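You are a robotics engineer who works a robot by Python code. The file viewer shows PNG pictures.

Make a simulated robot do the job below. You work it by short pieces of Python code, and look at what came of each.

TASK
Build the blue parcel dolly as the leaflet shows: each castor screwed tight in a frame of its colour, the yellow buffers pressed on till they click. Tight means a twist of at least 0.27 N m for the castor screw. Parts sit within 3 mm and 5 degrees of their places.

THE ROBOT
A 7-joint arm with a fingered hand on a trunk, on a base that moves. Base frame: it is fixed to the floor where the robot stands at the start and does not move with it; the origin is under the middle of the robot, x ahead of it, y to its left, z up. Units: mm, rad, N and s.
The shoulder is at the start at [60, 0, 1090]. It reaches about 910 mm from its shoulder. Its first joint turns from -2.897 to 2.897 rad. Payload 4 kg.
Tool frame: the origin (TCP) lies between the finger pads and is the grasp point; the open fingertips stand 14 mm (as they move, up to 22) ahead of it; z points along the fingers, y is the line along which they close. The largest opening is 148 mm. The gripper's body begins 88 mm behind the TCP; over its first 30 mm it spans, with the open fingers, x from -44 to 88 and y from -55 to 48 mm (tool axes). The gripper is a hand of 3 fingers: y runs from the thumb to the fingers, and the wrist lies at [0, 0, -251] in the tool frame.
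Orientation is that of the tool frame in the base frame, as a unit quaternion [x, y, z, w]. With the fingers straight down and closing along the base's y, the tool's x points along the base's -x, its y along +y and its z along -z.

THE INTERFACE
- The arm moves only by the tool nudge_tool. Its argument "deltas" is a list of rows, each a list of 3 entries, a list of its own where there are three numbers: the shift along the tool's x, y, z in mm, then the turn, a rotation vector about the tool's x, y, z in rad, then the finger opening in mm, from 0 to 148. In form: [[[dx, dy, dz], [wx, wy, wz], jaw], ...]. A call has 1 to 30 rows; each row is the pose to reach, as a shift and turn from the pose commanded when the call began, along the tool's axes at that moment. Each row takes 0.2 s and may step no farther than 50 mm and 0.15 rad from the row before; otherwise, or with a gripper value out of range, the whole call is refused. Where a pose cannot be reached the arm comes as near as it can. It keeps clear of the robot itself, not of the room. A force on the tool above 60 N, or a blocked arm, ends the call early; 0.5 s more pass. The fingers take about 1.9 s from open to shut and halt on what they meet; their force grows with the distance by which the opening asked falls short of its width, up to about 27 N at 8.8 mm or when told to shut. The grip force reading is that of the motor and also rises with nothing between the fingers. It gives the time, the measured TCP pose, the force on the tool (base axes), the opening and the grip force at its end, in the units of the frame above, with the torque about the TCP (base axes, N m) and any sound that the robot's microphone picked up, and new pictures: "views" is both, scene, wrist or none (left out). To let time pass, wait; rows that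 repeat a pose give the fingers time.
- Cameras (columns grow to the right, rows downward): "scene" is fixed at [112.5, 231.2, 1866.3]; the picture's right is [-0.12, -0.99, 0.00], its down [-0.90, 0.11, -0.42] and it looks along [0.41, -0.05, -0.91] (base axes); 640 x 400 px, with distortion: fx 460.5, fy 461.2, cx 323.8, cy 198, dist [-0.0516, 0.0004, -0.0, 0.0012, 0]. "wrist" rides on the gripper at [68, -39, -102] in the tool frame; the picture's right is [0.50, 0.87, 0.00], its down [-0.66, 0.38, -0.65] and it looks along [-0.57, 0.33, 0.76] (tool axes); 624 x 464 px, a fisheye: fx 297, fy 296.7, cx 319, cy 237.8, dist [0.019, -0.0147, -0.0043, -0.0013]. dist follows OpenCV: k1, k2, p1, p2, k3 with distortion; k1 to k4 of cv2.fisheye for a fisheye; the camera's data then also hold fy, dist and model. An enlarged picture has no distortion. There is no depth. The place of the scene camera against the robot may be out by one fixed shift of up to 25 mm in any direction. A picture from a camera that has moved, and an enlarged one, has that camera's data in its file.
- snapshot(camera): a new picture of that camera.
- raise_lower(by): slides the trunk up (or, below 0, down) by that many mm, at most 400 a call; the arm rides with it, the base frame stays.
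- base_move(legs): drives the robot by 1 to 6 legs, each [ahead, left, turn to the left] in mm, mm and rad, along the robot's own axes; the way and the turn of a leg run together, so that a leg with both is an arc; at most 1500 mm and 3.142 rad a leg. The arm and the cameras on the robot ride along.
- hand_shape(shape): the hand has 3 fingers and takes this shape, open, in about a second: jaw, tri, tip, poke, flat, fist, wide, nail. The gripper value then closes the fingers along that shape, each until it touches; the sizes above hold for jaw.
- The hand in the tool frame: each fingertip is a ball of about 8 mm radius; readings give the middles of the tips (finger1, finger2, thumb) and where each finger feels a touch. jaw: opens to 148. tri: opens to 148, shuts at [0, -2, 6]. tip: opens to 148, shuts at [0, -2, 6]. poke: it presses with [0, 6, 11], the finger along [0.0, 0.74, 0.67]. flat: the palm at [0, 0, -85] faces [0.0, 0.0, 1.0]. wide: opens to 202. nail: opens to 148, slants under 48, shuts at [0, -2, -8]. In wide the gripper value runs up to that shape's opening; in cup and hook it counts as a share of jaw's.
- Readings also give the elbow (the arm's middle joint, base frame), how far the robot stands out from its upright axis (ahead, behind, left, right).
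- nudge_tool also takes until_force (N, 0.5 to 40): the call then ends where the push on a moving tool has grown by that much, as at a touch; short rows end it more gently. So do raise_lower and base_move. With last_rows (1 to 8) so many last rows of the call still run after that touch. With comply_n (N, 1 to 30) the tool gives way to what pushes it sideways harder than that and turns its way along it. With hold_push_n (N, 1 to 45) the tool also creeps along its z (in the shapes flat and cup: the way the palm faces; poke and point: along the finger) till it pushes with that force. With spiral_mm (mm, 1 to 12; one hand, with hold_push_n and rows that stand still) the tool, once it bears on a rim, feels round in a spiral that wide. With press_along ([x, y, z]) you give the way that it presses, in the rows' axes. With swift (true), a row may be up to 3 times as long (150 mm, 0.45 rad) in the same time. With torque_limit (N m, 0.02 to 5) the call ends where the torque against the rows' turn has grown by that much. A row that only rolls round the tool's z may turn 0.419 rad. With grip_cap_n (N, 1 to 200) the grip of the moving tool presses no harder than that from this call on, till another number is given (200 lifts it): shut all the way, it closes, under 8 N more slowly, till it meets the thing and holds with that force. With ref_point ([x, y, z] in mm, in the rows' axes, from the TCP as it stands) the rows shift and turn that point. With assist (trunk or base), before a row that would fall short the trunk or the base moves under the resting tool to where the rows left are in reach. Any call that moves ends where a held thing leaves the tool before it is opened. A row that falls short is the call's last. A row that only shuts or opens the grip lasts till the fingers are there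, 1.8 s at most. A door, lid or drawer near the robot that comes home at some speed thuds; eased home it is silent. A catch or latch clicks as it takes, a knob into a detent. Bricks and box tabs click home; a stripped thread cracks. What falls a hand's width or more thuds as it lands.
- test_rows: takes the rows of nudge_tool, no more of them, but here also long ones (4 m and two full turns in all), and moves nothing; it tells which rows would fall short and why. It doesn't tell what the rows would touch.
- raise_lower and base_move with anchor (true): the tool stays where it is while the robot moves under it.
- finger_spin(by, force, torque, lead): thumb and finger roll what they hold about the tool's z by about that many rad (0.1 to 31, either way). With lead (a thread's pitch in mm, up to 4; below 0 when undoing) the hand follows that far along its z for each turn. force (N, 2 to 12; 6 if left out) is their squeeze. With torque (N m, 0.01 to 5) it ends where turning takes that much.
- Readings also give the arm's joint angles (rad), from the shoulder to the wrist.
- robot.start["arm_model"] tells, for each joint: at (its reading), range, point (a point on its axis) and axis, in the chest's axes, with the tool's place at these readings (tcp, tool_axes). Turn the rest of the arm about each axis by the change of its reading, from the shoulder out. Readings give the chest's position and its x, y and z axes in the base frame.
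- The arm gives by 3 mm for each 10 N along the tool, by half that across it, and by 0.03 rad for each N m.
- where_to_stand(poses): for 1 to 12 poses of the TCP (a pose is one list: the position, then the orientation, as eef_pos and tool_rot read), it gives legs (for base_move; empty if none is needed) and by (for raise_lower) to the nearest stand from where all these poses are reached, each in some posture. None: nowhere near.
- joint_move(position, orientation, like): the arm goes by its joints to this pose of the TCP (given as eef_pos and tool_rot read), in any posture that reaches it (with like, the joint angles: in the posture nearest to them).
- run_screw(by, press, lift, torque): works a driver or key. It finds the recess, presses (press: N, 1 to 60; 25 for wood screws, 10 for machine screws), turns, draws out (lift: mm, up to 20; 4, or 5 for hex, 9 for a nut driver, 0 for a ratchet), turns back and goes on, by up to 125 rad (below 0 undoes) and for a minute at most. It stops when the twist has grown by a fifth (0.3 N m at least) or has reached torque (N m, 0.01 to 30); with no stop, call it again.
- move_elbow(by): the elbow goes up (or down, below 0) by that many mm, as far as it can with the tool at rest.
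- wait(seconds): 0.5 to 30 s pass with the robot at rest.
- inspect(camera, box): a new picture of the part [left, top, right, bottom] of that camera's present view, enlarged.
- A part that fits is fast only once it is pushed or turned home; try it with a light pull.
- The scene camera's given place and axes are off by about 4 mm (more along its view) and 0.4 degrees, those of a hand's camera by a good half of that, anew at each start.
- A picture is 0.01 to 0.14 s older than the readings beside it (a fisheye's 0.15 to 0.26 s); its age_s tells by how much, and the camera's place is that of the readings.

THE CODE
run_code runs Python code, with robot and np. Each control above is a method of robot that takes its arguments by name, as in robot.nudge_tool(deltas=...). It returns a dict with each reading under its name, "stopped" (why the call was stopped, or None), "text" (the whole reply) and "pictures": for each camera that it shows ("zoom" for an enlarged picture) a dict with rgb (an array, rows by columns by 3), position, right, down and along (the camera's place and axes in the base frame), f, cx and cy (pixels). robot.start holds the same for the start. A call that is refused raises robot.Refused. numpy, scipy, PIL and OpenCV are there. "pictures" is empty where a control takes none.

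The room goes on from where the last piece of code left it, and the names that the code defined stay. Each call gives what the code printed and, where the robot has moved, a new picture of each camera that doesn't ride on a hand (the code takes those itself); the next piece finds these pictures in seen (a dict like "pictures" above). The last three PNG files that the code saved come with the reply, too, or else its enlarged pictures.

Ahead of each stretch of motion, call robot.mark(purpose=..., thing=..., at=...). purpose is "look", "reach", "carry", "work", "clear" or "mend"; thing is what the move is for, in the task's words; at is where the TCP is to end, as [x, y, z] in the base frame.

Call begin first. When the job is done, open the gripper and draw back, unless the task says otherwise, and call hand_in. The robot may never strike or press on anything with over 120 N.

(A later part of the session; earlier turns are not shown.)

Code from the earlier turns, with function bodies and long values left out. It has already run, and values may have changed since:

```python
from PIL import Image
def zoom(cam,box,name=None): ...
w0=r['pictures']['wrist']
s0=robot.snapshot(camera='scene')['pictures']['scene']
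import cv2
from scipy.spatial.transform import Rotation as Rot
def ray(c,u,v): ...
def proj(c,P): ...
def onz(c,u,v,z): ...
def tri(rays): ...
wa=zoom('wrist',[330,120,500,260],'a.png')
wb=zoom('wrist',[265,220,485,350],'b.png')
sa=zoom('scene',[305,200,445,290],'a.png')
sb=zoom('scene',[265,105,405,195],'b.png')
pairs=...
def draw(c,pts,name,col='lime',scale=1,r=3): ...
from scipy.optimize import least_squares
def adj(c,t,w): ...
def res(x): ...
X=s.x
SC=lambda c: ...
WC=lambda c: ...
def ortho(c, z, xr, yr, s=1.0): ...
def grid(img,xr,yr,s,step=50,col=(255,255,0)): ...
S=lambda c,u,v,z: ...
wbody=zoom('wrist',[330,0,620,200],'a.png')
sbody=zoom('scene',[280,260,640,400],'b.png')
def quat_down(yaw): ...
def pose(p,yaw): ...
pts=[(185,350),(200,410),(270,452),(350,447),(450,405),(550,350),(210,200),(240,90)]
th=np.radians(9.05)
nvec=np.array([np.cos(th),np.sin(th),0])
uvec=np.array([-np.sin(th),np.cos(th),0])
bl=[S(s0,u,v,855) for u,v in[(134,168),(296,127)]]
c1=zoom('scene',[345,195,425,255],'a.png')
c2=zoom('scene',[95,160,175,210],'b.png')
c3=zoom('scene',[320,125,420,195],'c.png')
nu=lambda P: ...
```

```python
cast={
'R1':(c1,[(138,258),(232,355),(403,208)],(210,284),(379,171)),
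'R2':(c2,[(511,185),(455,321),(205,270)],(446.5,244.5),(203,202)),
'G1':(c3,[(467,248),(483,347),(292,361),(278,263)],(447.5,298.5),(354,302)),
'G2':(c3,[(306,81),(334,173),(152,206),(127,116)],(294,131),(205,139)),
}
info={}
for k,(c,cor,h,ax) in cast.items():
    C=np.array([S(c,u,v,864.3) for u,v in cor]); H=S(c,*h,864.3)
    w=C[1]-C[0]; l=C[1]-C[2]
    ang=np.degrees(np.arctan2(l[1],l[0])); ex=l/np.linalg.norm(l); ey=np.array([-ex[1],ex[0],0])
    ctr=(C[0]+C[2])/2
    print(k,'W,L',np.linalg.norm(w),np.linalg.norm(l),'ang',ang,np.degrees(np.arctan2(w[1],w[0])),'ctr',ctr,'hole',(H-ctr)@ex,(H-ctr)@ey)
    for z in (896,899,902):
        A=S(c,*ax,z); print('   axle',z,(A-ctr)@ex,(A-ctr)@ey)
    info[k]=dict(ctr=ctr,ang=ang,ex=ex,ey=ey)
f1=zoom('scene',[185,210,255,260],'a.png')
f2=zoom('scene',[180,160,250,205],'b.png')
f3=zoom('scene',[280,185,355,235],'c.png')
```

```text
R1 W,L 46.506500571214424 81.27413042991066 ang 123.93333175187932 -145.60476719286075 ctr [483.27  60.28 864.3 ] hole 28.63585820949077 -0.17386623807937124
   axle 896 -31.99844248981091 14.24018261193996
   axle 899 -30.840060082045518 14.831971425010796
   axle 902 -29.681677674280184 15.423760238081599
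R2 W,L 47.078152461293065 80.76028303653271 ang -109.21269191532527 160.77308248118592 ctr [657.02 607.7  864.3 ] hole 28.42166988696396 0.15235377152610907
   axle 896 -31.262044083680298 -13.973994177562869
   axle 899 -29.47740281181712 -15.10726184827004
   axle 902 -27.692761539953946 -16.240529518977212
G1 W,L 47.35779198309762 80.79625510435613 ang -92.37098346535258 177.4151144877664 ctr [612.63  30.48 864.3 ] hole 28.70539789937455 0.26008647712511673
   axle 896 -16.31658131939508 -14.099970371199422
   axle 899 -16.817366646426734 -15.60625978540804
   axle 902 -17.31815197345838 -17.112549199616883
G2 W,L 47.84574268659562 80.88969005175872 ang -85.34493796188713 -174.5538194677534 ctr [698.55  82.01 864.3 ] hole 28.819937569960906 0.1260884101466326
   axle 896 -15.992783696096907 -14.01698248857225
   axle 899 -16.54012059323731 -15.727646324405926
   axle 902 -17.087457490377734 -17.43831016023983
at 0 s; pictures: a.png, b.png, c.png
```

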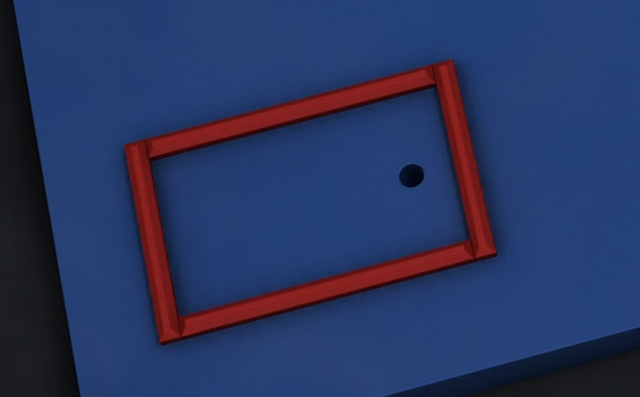

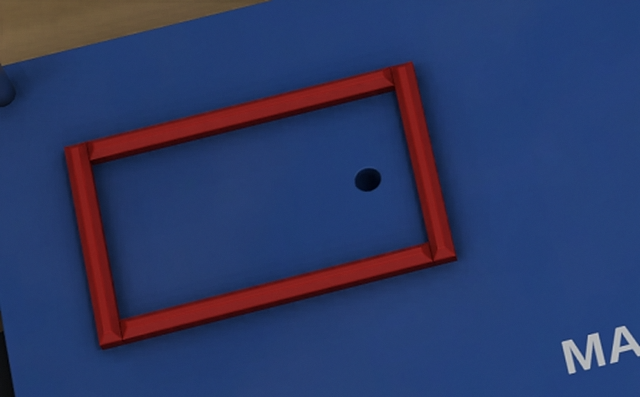

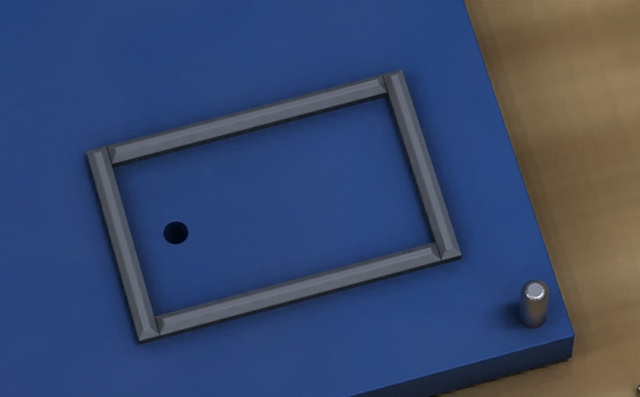

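```python
for nm,c,outer,inner,h in [('RN',f1,[(125,145),(453,60),(496,254),(163,343)],[(152,160),(436,89),(469,240),(183,316)],(411.5,175.5)),
   ('GN',f3,[(87,152),(401,70),(461,256),(140,341)],[(114,166),(387,97),(435,243),(159,316)],(176,232.5))]:
    H=S(c,*h,881)
    print(nm,'hole',nu(H))
    print(np.array([nu(S(c,*p,883))-nu(H) for p in outer]))
    print(np.array([nu(S(c,*p,882))-nu(H) for p in inner]))
def castor_pts(ctr,ang,zb,ax,R=24,W=21):
    ex=np.array([np.cos(np.radians(ang)),np.sin(np.radians(ang)),0]); ey=np.array([-ex[1],ex[0],0])
    P=[]
    for t in np.linspace(0,2*np.pi,40):
        for s_ in(-1,1): P.append(np.r_[ctr[:2],zb]+ex*(ax+R*np.cos(t))+ey*s_*W/2+np.array([0,0,R*np.sin(t)]))
    return np.array(P)
draw(SC(c1),castor_pts(info['R1']['ctr'],124,899,-30.3),'a.png',scale=2,r=2)
draw(SC(c2),castor_pts(info['R2']['ctr'],-109.2,899,-30.3),'b.png',scale=2,r=2)
draw(SC(c3),np.r_[castor_pts(info['G1']['ctr'],-92.4,899,-16.6),castor_pts(info['G2']['ctr'],-85,899,-16.6)],'c.png',scale=2,r=2)
```

```text
RN hole [567.31 303.52 881.  ]
[[ 30.76  76.22   2.  ]
 [ 30.61 -18.54   2.  ]
 [-30.44 -18.41   2.  ]
 [-30.45  75.67   2.  ]]
[[ 24.57  69.78   1.  ]
 [ 23.59 -11.99   1.  ]
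 [-23.89 -11.88   1.  ]
 [-23.82  69.18   1.  ]]
GN hole [567.23 145.92 881.  ]
[[ 30.64  18.41   2.  ]
 [ 30.69 -76.06   2.  ]
 [-30.34 -76.12   2.  ]
 [-30.11  18.32   2.  ]]
[[ 24.65  11.96   1.  ]
 [ 23.93 -69.85   1.  ]
 [-24.05 -70.26   1.  ]
 [-23.88  11.21   1.  ]]
at 0 s; pictures: a.png, b.png, c.png
```

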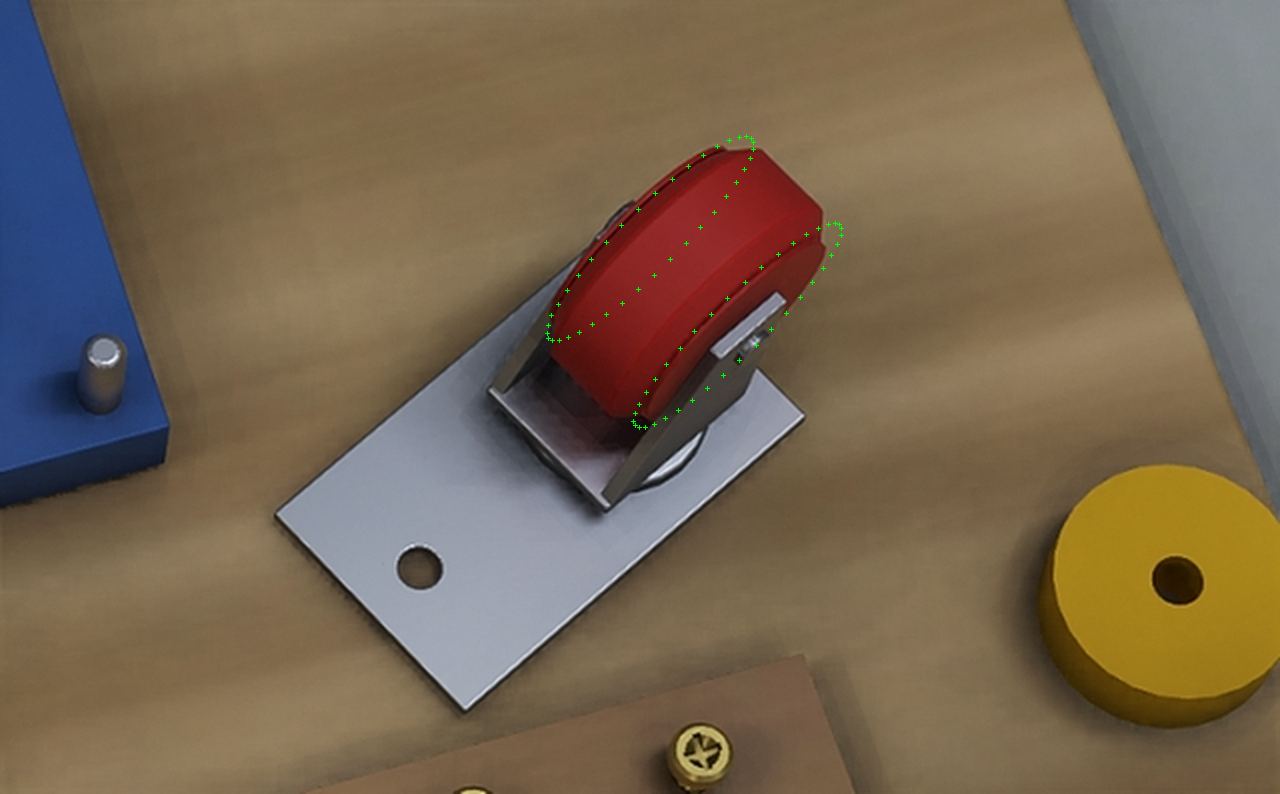

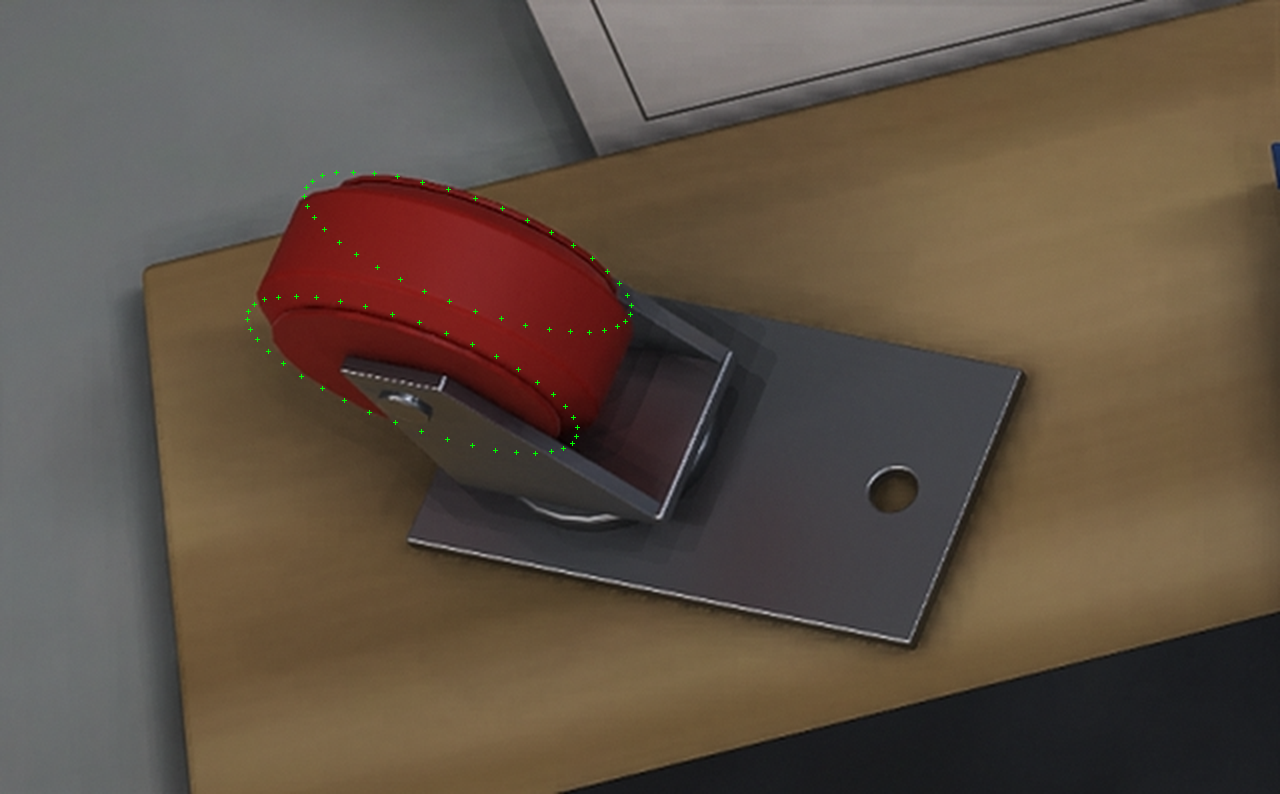

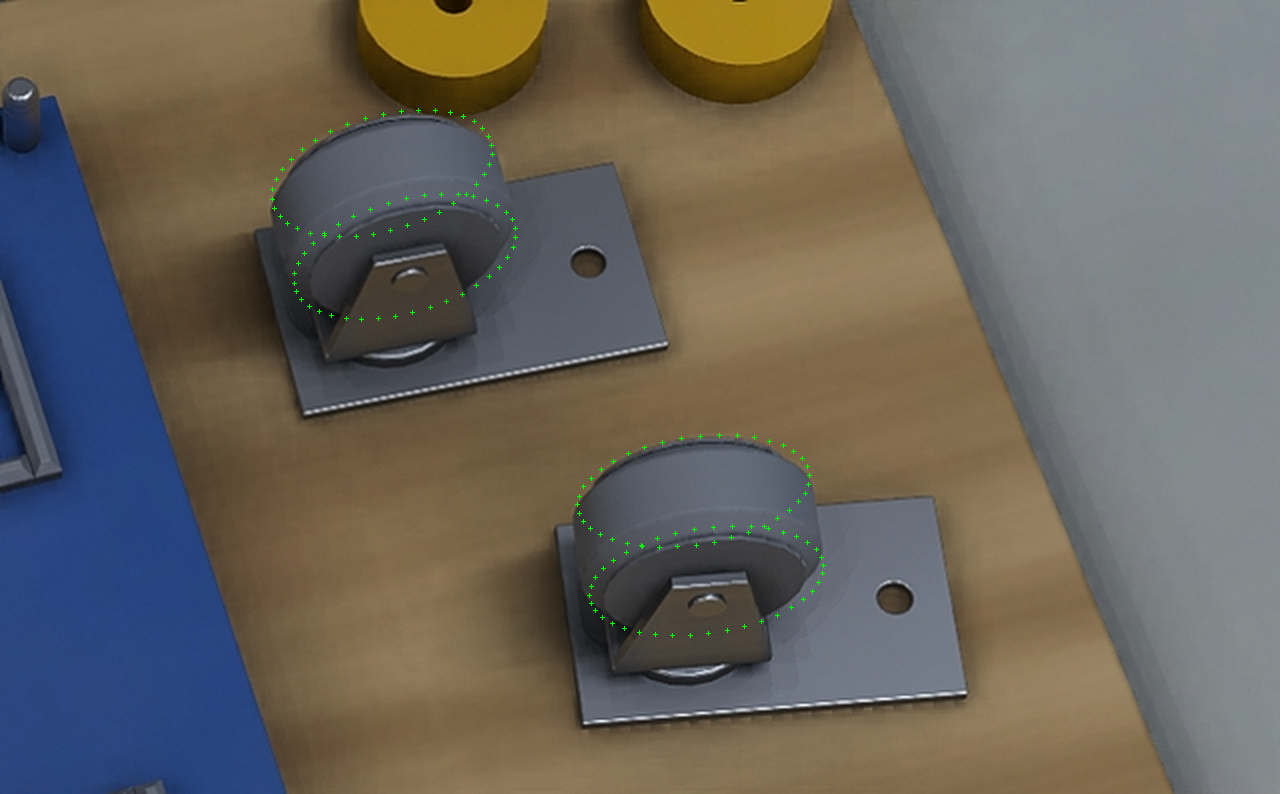

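```python
robot.mark(purpose='reach',thing='red castor',at=[500,35,903])
r=robot.base_move(legs=[[43,335,0]])
print(r['text'])
s1=r['pictures']['scene']; print({k:v for k,v in s1.items() if k!='rgb'})
w1=robot.snapshot(camera='wrist')['pictures']['wrist']
Image.fromarray(w1['rgb']).resize((1248,928),Image.LANCZOS).save('a.png')
last=r
```

```text
clock: 2.7
eef_pos: [428.4, 187.8, 1134.8]
tool_rot: [0.001, 1.0, 0.0, 0.001]
wrist_force: [0.9, -0.1, -0.1]
wrist_torque: [-0.03, 0.01, -0.01]
opening: 148.0
grasp_force: 0.1
shape: jaw
fingertips: [[71.2, 40.5, 6.6], [-70.9, 41.1, 5.9], [-0.3, -82.2, 6.5]]
joint angles: [0.126, -0.014, -0.293, 1.824, -0.003, 1.332, -1.988]
elbow: [134.3, 319.9, 1428.2]
trunk travel left (down, up): [-525.0, 65.0]
robot x, y, heading: [44.9, 331.3, -0.003]
stands out: [467.0, 309.0, 327.0, 309.0]
chest position: [42.8, 333.3, 1090.3]
chest axes: [[1.0, -0.0016, 0.0], [0.0016, 1.0, -0.0003], [0.0, 0.0003, 1.0]]
{'position': array([ 112.5,  231.2, 1866.3]), 'right': array([-0.12, -0.99,  0.  ]), 'down': array([-0.9 ,  0.11, -0.42]), 'along': array([ 0.41, -0.05, -0.91]), 'f': 460.5, 'cx': 323.8, 'cy': 198.0, 'fy': 461.2, 'dist': array([-0.05,  0.  , -0.  ,  0.  ,  0.  ]), 'model': 'radial', 'age_s': 0.088}
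at 3 s; pictures: scene, a.png
```

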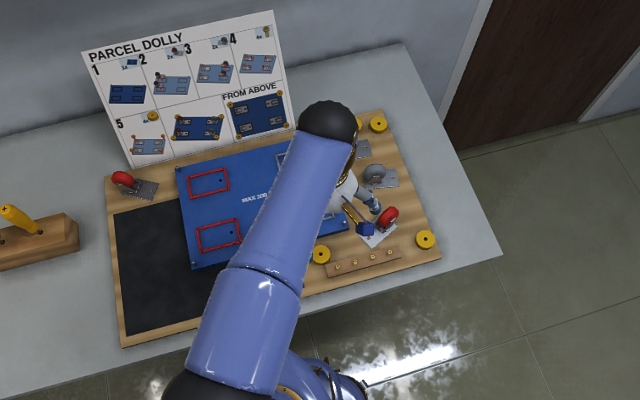

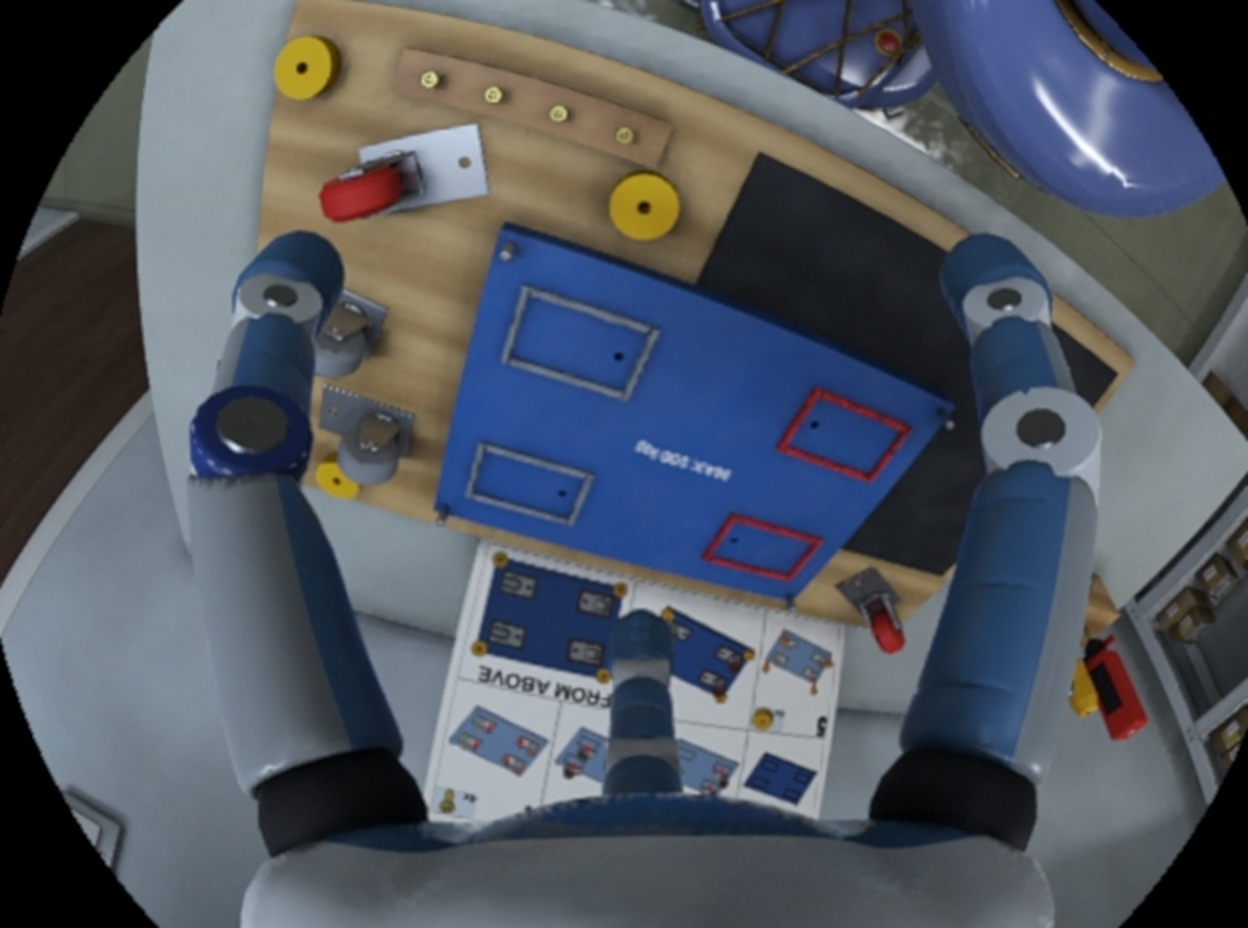

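```python
RCT=None
def camR(c): return np.array([c['right'],c['down'],c['along']]).T  # columns
# parameters: scene t,w (base); wrist t,w (camera's own axes)
PAR=np.r_[X[:6],np.zeros(6)]
def isscene(c): return abs(c['position'][2]-1866.3)<0.5
def fix(c,par=None):
    par=PAR if par is None else par
    if isscene(c): return adj(c,par[:3],par[3:6])
    R=camR(c); return adj(c,R@par[6:9],R@par[9:12])
def zoom_at(cam,ref,P,half=25,name=None):
    u,v=proj(fix(ref),P)[0]
    H,W=ref['rgb'].shape[:2]
    hx=half*(1.6 if cam=='scene' else 1)
    return zoom(cam,[max(0,u-hx),max(0,v-half),min(W,u+hx),min(H,v+half)],name)
def darkblob(c,P,rmm=3.2,chan=None,show=None):
    cc=fix(c); u,v=proj(cc,P)[0]
    rp=np.abs(proj(cc,np.array(P)+np.array([[rmm,0,0],[0,rmm,0]]))-[u,v]).max()*1.1
    g=c['rgb'].astype(float); g=g.max(2) if chan is None else g[...,chan]
    for it in range(3):
        yy,xx=np.mgrid[:g.shape[0],:g.shape[1]]
        d=np.hypot(xx-u,yy-v)
        k=2.6 if it==0 else 1.7
        m=d<k*rp; ring=(d>1.35*rp)&(d<k*rp)
        bg=np.median(g[ring]); lo=np.percentile(g[m],2)
        bw=((g<(bg*0.6+lo*0.4))&m).astype(np.uint8)
        n,lab,stt,cen=cv2.connectedComponentsWithStats(bw)
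        if n<2: return None
        i=1+np.argmax(stt[1:,4]/(1+ (np.hypot(cen[1:,0]-u,cen[1:,1]-v)/(2*rp))**2))
        pts=np.argwhere(lab==i)[:,::-1]; hull=cv2.convexHull(pts.astype(np.int32)); M=cv2.moments(hull)
        if M['m00']==0: return None
        u,v=M['m10']/M['m00'],M['m01']/M['m00']
    return u,v
def tile(items,name,half=60,cols=5):
    T=[]
    for lab,c,u,v in items:
        M=np.float32([[2,0,-2*u+2*half],[0,2,-2*v+2*half]])
        t=cv2.warpAffine(c['rgb'],M,(4*half,4*half),flags=cv2.INTER_CUBIC).copy()
        cv2.drawMarker(t,(2*half,2*half),(0,255,0),cv2.MARKER_CROSS,10,1); cv2.putText(t,lab,(3,14),0,0.45,(255,255,255),1); T.append(t)
    while len(T)%cols: T.append(np.zeros_like(T[0]))
    Image.fromarray(np.vstack([np.hstack(T[i:i+cols]) for i in range(0,len(T),cols)])).save(name)
PTS={'hRN':[512.4,388.8,881],'hRF':[646,410.2,881],'hGN':[537.1,233.3,881],'hGF':[670.7,254.7,881],
'bA':[444.8,-39.9,877.7],'bB':[439.3,196.4,877.7],'bC':[759.8,11.4,877.7],'bD':list(S(sb,402,87,877.7)),
'pR1':[467.4,84.4,864.3],'pR2':list(S(c2,446.5,244.5,864.3)),'pG1':[611.4,2.3,864.3],'pG2':[700.8,53.3,864.3]}
OBS=[]
items=[]
for k,cs in {'hRN':[f1],'hRF':[f2,wb],'hGN':[f3,wb],'hGF':[sb,wb],'bA':[c1,wa],'bB':[sa,wa],'bC':[sb,wb],'bD':[sb],'pR1':[c1,wa],'pR2':[c2],'pG1':[c3],'pG2':[c3]}.items():
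    for c in cs:
        b=darkblob(c,PTS[k],chan=2 if k[0] in 'hp' else 0)
        if b: OBS.append((k,c,*b)); items.append((k,c,*b))
for k in ['hRN','hRF','hGN','hGF','bA','bB','bC','pR1','pR2','pG2']:
    c=zoom_at('wrist',w1,PTS[k],half=45)
    b=darkblob(c,PTS[k],chan=2 if k[0] in 'hp' else 0)
    if b: OBS.append((k,c,*b)); items.append((k+' w1',c,*b))
tile(items,'a.png',half=40,cols=8)
```

```text
at 3 s; pictures: a.png
```

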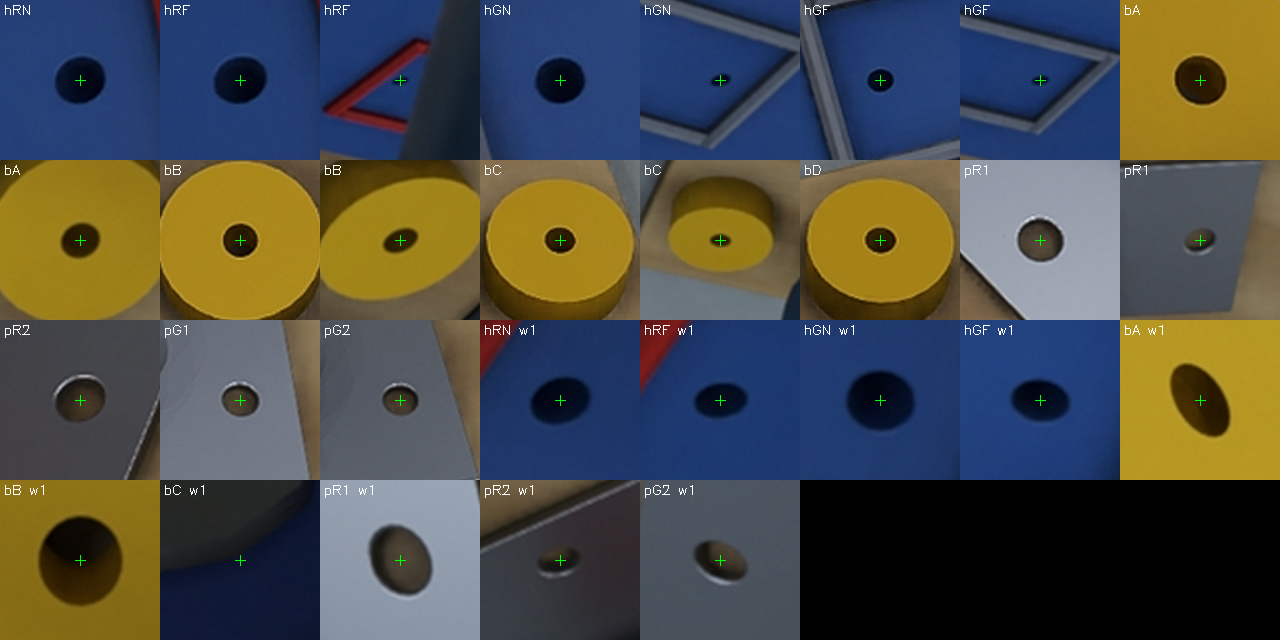

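```python
OBS=[o for o in OBS if not(o[0]=='bC' and abs(o[1]['position'][1]-w1['position'][1])<2)]
for k,(a,b) in pairs.items():
    if k.startswith('scr'):
        PTS[k]=list(tri([ray(SC(a[0]),*a[1:]),ray(WC(b[0]),*b[1:])])[0]); OBS+= [(k,*a),(k,*b)]
GROUPS=[['hRN','hRF','hGN','hGF'],['bA','bB','bC','bD'],['pR1','pR2','pG1','pG2'],['scr1','scr2','scr3','scr4']]
def bundle(verbose=True):
    global PAR,PTS
    keys=[k for k in PTS if any(o[0]==k for o in OBS)]
    views=[]; vi=[]
    for o in OBS:
        if isscene(o[1]): vi.append(-1); continue
        for i,p in enumerate(views):
            if np.linalg.norm(p-o[1]['position'])<1.5: vi.append(i); break
        else: views.append(np.array(o[1]['position'])); vi.append(len(views)-1)
    loc=[]
    for k,c,u,v in OBS:
        o,d=ray(c,u,v); loc.append(d)
    nk=len(keys); nv=len(views)
    def f(x,det=False):
        par=x[:12]; P=dict(zip(keys,x[12:12+3*nk].reshape(-1,3))); V=x[12+3*nk:].reshape(-1,6)
        out=[];E=[]
        Rs=Rot.from_rotvec(par[3:6]).as_matrix()
        for (k,c,u,v),d,i in zip(OBS,loc,vi):
            if i<0: o=c['position']+par[:3]; dd=Rs@d; sig=0.25
            else:
                R=camR(c); o=c['position']+R@par[6:9]+V[i,:3]; w=R@par[9:12]+V[i,3:]; dd=d+np.cross(w,d); dd/=np.linalg.norm(dd); sig=0.12+0.0005*np.linalg.norm(P[k]-o)
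            e=np.cross(dd,P[k]-o); out+=list(e/sig); E.append(np.linalg.norm(e))
        out+=list(par[:3]/15)+list(par[3:6]/0.005)+list(par[6:9]/1.5)+list(par[9:12]/0.003)
        out+=list((V/np.array([.3,.3,.3,.0008,.0008,.0008])).ravel())
        for g in GROUPS:
            zz=np.array([P[k][2] for k in g if k in P])
            if len(zz): out+=list((zz-zz.mean())/0.15)
        return (E,V) if det else np.array(out)
    x0=np.r_[PAR,np.array([PTS[k] for k in keys]).ravel(),np.zeros(6*nv)]
    s=least_squares(f,x0,x_scale='jac',loss='soft_l1')
    PAR=s.x[:12].copy()
    for k,p in zip(keys,s.x[12:12+3*nk].reshape(-1,3)): PTS[k]=p.copy()
    if verbose:
        E,V=f(s.x,True)
        print('scene',PAR[:3],PAR[3:6]*57.3,'wrist',PAR[6:9],PAR[9:]*57.3,'cost',s.cost)
        print(np.c_[V[:,:3],V[:,3:]*57.3])
        for k in keys: print(k,PTS[k],nu(PTS[k]),[round(e,2) for e,o in zip(E,OBS) if o[0]==k])
bundle()
```

```text
scene [ 15.18  -2.51 -13.85] [ 0.18 -0.31 -0.54] wrist [ 0.08  0.01 -0.13] [-0.12  0.01  0.06] cost 8.475919777692273
[[ 0.07 -0.02  0.04 -0.   -0.02  0.02]
 [-0.07  0.02 -0.03  0.01  0.02 -0.03]]
hRN [517.05 393.9  879.21] [572.57 307.66 879.21] [np.float64(0.02), np.float64(0.05)]
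hRF [652.2  414.82 879.2 ] [709.33 307.07 879.2 ] [np.float64(0.04), np.float64(0.16), np.float64(0.04)]
hGN [541.41 236.9  879.21] [571.93 148.79 879.21] [np.float64(0.07), np.float64(0.31), np.float64(0.04)]
hGF [676.45 258.05 879.2 ] [708.62 148.44 879.2 ] [np.float64(0.04), np.float64(0.1), np.float64(0.03)]
bA [447.52 -38.33 875.56] [ 435.92 -108.24  875.56] [np.float64(0.2), np.float64(0.23), np.float64(0.12)]
bB [442.39 199.79 875.55] [468.31 127.72 875.55] [np.float64(0.14), np.float64(0.4), np.float64(0.14)]
bC [764.72  12.15 875.53] [ 757.11 -108.29  875.53] [np.float64(0.06), np.float64(0.3)]
bD [769.69  76.01 875.55] [772.07 -46.01 875.55] [np.float64(0.0)]
pR1 [470.43  86.91 862.54] [478.25  11.83 862.54] [np.float64(0.15), np.float64(0.19), np.float64(0.07)]
pR2 [654.11 587.02 862.54] [738.31 476.82 862.54] [np.float64(0.05), np.float64(0.15)]
pG1 [615.11   3.47 862.54] [608.   -93.33 862.54] [np.float64(0.0)]
pG2 [705.58  54.85 862.55] [705.43 -56.82 862.55] [np.float64(0.03), np.float64(0.09)]
scr1 [426.7   47.67 877.74] [428.89 -20.04 877.74] [np.float64(0.19), np.float64(0.33)]
scr2 [420.42  87.38 877.71] [428.93  20.16 877.71] [np.float64(0.19), np.float64(0.43)]
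scr3 [414.42 126.91 877.74] [429.22  60.14 877.74] [np.float64(0.21), np.float64(0.42)]
scr4 [408.32 166.72 877.71] [429.46 100.42 877.71] [np.float64(0.05), np.float64(0.16)]
at 3 s; pictures: none, as the robot has not moved
```

```python
th=np.radians(8.86); nvec=np.array([np.cos(th),np.sin(th),0]); uvec=np.array([-np.sin(th),np.cos(th),0]); EZ=np.array([0,0,1.])
S=lambda c,u,v,z: onz(fix(c),u,v,z)
ZP=862.55; ZD=879.2
for k,(c,cor,h,ax) in cast.items():
    C=np.array([S(c,u,v,ZP) for u,v in cor]); H=PTS['p'+k]
    w=C[1]-C[0]; l=C[1]-C[2]
    ang=np.degrees(np.arctan2(l[1],l[0])); 
    if len(C)==4:
        l2=C[0]-C[3]; ang=(ang+np.degrees(np.arctan2(l2[1],l2[0])))/2
    ex=np.array([np.cos(np.radians(ang)),np.sin(np.radians(ang)),0]); ey=np.array([-ex[1],ex[0],0])
    ctr=H-29*ex; ax_=-30.5 if k[0]=='R' else -16.7
    info[k]=dict(ctr=ctr,ang=ang,ex=ex,ey=ey,axle=ctr+ax_*ex+EZ*35,ax=ax_)
    print(k,np.linalg.norm(w),np.linalg.norm(l),ang,ctr,(C[0]+C[2])/2,info[k]['axle'])
def Rdown(yaw_deg): return Rot.from_euler('z',yaw_deg,degrees=True)*Rot.from_quat([0,1,0,0])
def yaw_of(R):
    y=R.as_matrix()[:,1]; return np.degrees(np.arctan2(-y[0],y[1]))
CUR={}
def upd(r,show=True):
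    global last
    last=r
    CUR['p']=np.array(r['eef_pos'],float); CUR['R']=Rot.from_quat(r['tool_rot'])
    y=yaw_of(CUR['R']); y0=CUR.get('yaw',0); CUR['yaw']=y+360*round((CUR.get('yawcmd',y0)-y)/360)
    if show:
        keep=[l for l in r['text'].split('\n') if not l.startswith(('chest','stands','robot x','shape','elbow'))]
        print('\n'.join(keep)); print('yaw',round(CUR['yaw'],2),'tilt',CUR['R'].as_matrix()[:2,2]*57.3,'stopped',r['stopped'])
    return r
upd(last,False); CUR['jaw']=148
def rows_from(poses):
    # poses: (p, Rot, jaw) in base frame -> rows relative to present pose
    R0=CUR['R']; p0=CUR['p']; rows=[]; prev=np.zeros(3)
    for p,R,j in poses:
        w=(R0.inv()*R).as_rotvec(); n=np.linalg.norm(w)
        if n>1e-6:
            cands=[w*(n+2*np.pi*k)/n for k in(-1,0,1)]; w=min(cands,key=lambda c:np.linalg.norm(c-prev))
        prev=w
        rows.append([[float(a) for a in R0.inv().apply(np.array(p)-p0)],[float(a) for a in w],float(j)])
    return rows
def path(way,yaw=None,jaw=None,v=45,wmax=0.14,yspan=(0,1),jspan=(0,1),round_=40,nmin=2,R1=None):
    # polyline through 'way' with rounded corners, eased at both ends
    P=[CUR['p']]+[np.array(w,float) for w in way]
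    pts=[P[0]]
    for i in range(1,len(P)-1):
        a,b,c=P[i-1],P[i],P[i+1]; la=np.linalg.norm(b-a); lc=np.linalg.norm(c-b)
        ra=min(round_,la*(0.5 if i>1 else 0.7)); rc=min(round_,lc*(0.5 if i<len(P)-2 else 0.7))
        A=b+(a-b)/la*ra; C=b+(c-b)/lc*rc
        for t in np.linspace(0,1,12): pts.append((1-t)**2*A+2*t*(1-t)*b+t*t*C)
    pts.append(P[-1]); pts=np.array(pts)
    sl=np.r_[0,np.cumsum(np.linalg.norm(np.diff(pts,axis=0),axis=1))]; L=max(sl[-1],1e-6)
    y0=CUR['yaw']; y1=y0 if yaw is None else yaw; j0=CUR['jaw']; j1=j0 if jaw is None else jaw
    tilt0=(CUR['R']*Rdown(y0).inv()).as_rotvec()
    tilt1=np.zeros(3) if R1 is None else (R1*Rdown(y1).inv()).as_rotvec()
    def ease(t,a=0.2):
        t=np.clip(t,0,1); vm=1/(1-a)
        return np.where(t<a,vm*t*t/(2*a),np.where(t>1-a,1-vm*(1-t)**2/(2*a),vm*(t-a/2)))
    for n in range(nmin,200):
        t=np.arange(0,n+1)/n; s=ease(t)
        Q=np.array([np.interp(s*L,sl,pts[:,i]) for i in range(3)]).T
        sy=ease((t-yspan[0])/(yspan[1]-yspan[0]),0.1); Y=y0+(y1-y0)*sy
        if np.linalg.norm(np.diff(Q,axis=0),axis=1).max()<=v and np.radians(np.abs(np.diff(Y))).max()<=wmax: break
    J=j0+(j1-j0)*np.clip((t-jspan[0])/(jspan[1]-jspan[0]),0,1)
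    return [(Q[i],Rot.from_rotvec(tilt0+(tilt1-tilt0)*s[i])*Rdown(Y[i]),J[i]) for i in range(1,n+1)],y1,j1
def run(pl,show=True,**kw):
    poses,y1,j1=pl
    for i in range(0,len(poses),30):
        r=robot.nudge_tool(deltas=rows_from(poses[i:i+30]),**kw)
        CUR['yawcmd']=y1 if i+30>=len(poses) else CUR['yaw']+ (y1-CUR['yaw'])*30/(len(poses)-i); CUR['jaw']=poses[min(i+29,len(poses)-1)][2]
        upd(r,show)
        if r['stopped']: break
    return r
def test(seq):
    # seq: list of (p,yaw)
    rows=[];R0=CUR['R'];p0=CUR['p'];y=CUR['yaw']
    poses=[]
    for p,yw in seq:
        n=int(np.ceil(abs(yw-y)/90)) or 1; pp=poses[-1][0] if poses else p0
        for i in range(1,n+1): poses.append((pp+(np.array(p)-pp)*i/n,Rdown(y+(yw-y)*i/n),CUR['jaw']))
        y=yw
    r=robot.test_rows(deltas=rows_from(poses)); print(len(poses),'rows:',r['text'])
aR1=info['R1']['axle']; aR2=info['R2']['axle']; aG1=info['G1']['axle']; aG2=info['G2']['axle']
tRN=PTS['hRN']+uvec*59.5+EZ*38; tRF=PTS['hRF']+uvec*59.5+EZ*38; tGN=PTS['hGN']-uvec*45.7+EZ*38; tGF=PTS['hGF']-uvec*45.7+EZ*38
U=EZ*80
test([(aR1+U,-56),(aR1,-56),(aR1+U,-56),(tRN+U,98.9),(tRN,98.9),(tRN+U,98.9),(aR2+U,71),(aR2,71),(aR2+U,71),(tRF+U,98.9),(tRF,98.9),(tRF+U,98.9),(aG1+U,88),(aG1,88)])
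test([(aG2+U,-85),(aG2,-85)])
test([(aR2+U,-109),(aR2,-109)])
```

```text
R1 46.87893958473368 81.85488726324633 123.71507740597403 [486.53  62.79 862.54] [486.02  62.66 862.55] [503.46  37.42 897.54]
R2 47.50860872037228 81.5857458049827 -109.47341715168176 [663.78 614.36 862.54] [663.85 614.07 862.55] [673.95 643.12 897.54]
G1 47.75260754337027 81.37875092373635 -92.40766514761805 [616.33  32.44 862.54] [616.31  32.13 862.55] [617.03  49.13 897.54]
G2 48.269509301230364 81.49359751108335 -85.06789005061611 [703.09  83.74 862.55] [703.22  83.7  862.55] [701.66 100.38 897.55]
15 rows: would fall short: row 14, 15 (row 14: joint 7 at its end (1 is at the shoulder); short by 10.0 mm and 0.0 rad; another posture of the arm reaches the last pose; with assist the robot looks for a place from which the rows are in reach)
fingertips at the last pose, as now bent (base frame): [[572.0, -21.0, 892.0], [577.0, 121.0, 892.0], [697.0, 46.0, 891.0]]
2 rows: every row is in reach
fingertips at the last pose, as now bent (base frame): [[734.0, 174.0, 891.0], [747.0, 33.0, 891.0], [618.0, 93.0, 892.0]]
3 rows: every row is in reach
fingertips at the last pose, as now bent (base frame): [[734.0, 696.0, 891.0], [688.0, 562.0, 891.0], [594.0, 669.0, 892.0]]
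at 3 s; pictures: scene
```

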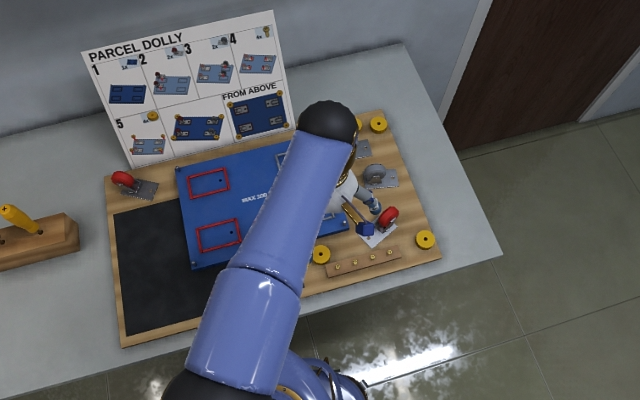

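```python
robot.mark(purpose='reach',thing='red castor',at=[float(a) for a in aR1])
r=run(path([aR1+EZ*110,aR1+EZ*55],yaw=info['R1']['ang']-180,jaw=56,round_=60))
def snap(name=None,scale=2):
    w=robot.snapshot(camera='wrist')['pictures']['wrist']
    if name: Image.fromarray(w['rgb']).resize((624*scale,464*scale),Image.LANCZOS).save(name)
    return w
w2=snap('a.png')
```

```text
clock: 4.9
eef_pos: [501.0, 36.4, 953.6]
tool_rot: [0.471, 0.882, 0.0, -0.001]
wrist_force: [0.8, 0.6, -0.4]
wrist_torque: [-0.01, 0.0, 0.02]
opening: 57.7
grasp_force: 0.1
fingertips: [[28.7, 16.1, 4.8], [-27.9, 16.4, 5.5], [0.1, -39.0, 4.6]]
joint angles: [0.325, 0.597, -0.436, 1.614, 0.284, 0.997, -1.442]
joints allow a turn about the tool's z of: [5.061, -2.443]
trunk travel left (down, up): [-525.0, 65.0]
yaw -56.21 tilt [-0.1   0.05] stopped None
at 5 s; pictures: scene, a.png
```

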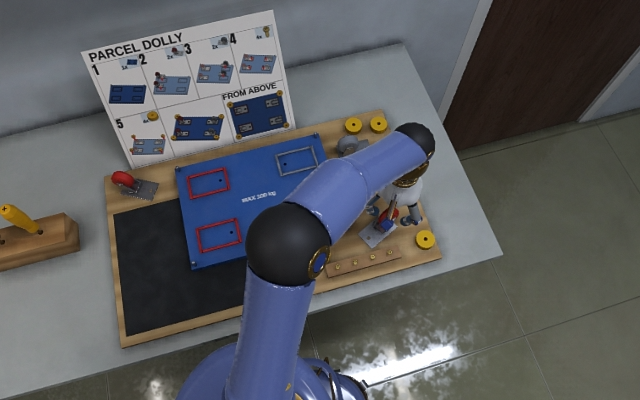

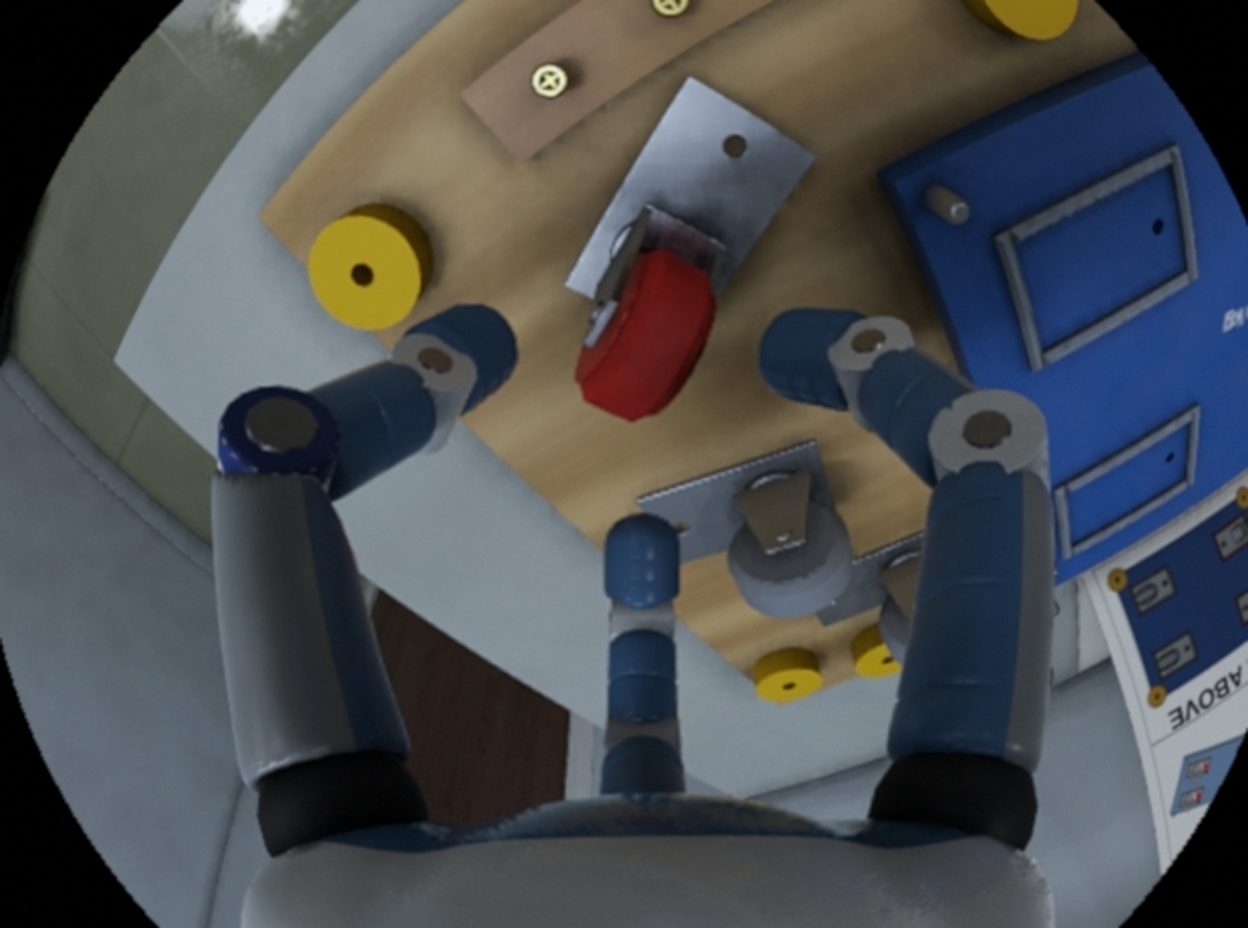

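```python
rr=robot.snapshot(camera='wrist'); print(rr.keys(), rr['text'])
w2=rr['pictures']['wrist']; print(w2['position'])
def tool_from_cam(c):
    # tool pose from a wrist picture's camera data
    Rc=camR(c); R=Rc@RCT.T; return np.array(c['position'])-R@PCT, Rot.from_matrix(R)
Rt0=Rot.from_quat(robot.start['tool_rot']).as_matrix()
a=np.array([0.5,0.8660254,0]); al=np.array([-0.5656,0.3263,0.7574]); al-=a*(a@al); al/=np.linalg.norm(al)
RCT=np.array([a,np.cross(al,a),al]).T; PCT=np.array([68,-39.3,-101.6])
for c in (w0,w1,w2):
    p,R=tool_from_cam(c); print(p,yaw_of(R),R.as_matrix()[:2,2]*57.3)
def observe(keys,ref,half=45,name='b.png'):
    items=[]
    for k in keys:
        c=zoom_at('wrist',ref,PTS[k],half=half)
        b=darkblob(c,PTS[k],chan=2 if k[0] in 'hp' else 0)
        if b: items.append((k,c,*b))
    tile(items,name,half=60,cols=5); return items
it=observe(['pR1','bA','hGN','hGF','bC','bD'],w2)
for k,c,u,v in it: print(k,S(c,u,v,PTS[k][2])-PTS[k])
def plate_pts(ctr,ang,z):
    ex=np.array([np.cos(np.radians(ang)),np.sin(np.radians(ang)),0]); ey=np.array([-ex[1],ex[0],0]); c=np.r_[ctr[:2],z]
    return np.array([c+ex*a*40.8+ey*b*23.8 for a in(-1,1) for b in(-1,1)]+[c+29*ex])
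cz=zoom('wrist',[250,20,450,220])
draw(fix(cz),np.r_[plate_pts(info['R1']['ctr'],info['R1']['ang'],ZP),castor_pts(info['R1']['ctr'],info['R1']['ang'],897.5,-30.5)],'a.png',scale=2,r=3)
```

```text
dict_keys(['stopped', 'text', 'taken', 'pictures']) taken
[ 431.6   71.  1053.7]
[ 384.21 -145.62 1134.  ] -0.06584570521284741 [-0.02  0.04]
[ 427.86  186.58 1135.21] -0.04091054538173584 [0.08 0.02]
[502.08  36.19 952.16] -56.30797059385401 [ 0.03 -0.02]
pR1 [ 1.6  -2.04  0.  ]
bA [ 1.78 -2.25  0.  ]
hGN [ 1.32 -1.39  0.  ]
hGF [ 2.62 -0.65  0.  ]
bC [ 5.25 -2.31  0.  ]
bD [ 2.24 -0.04  0.  ]
at 5 s; pictures: b.png, a.png
```

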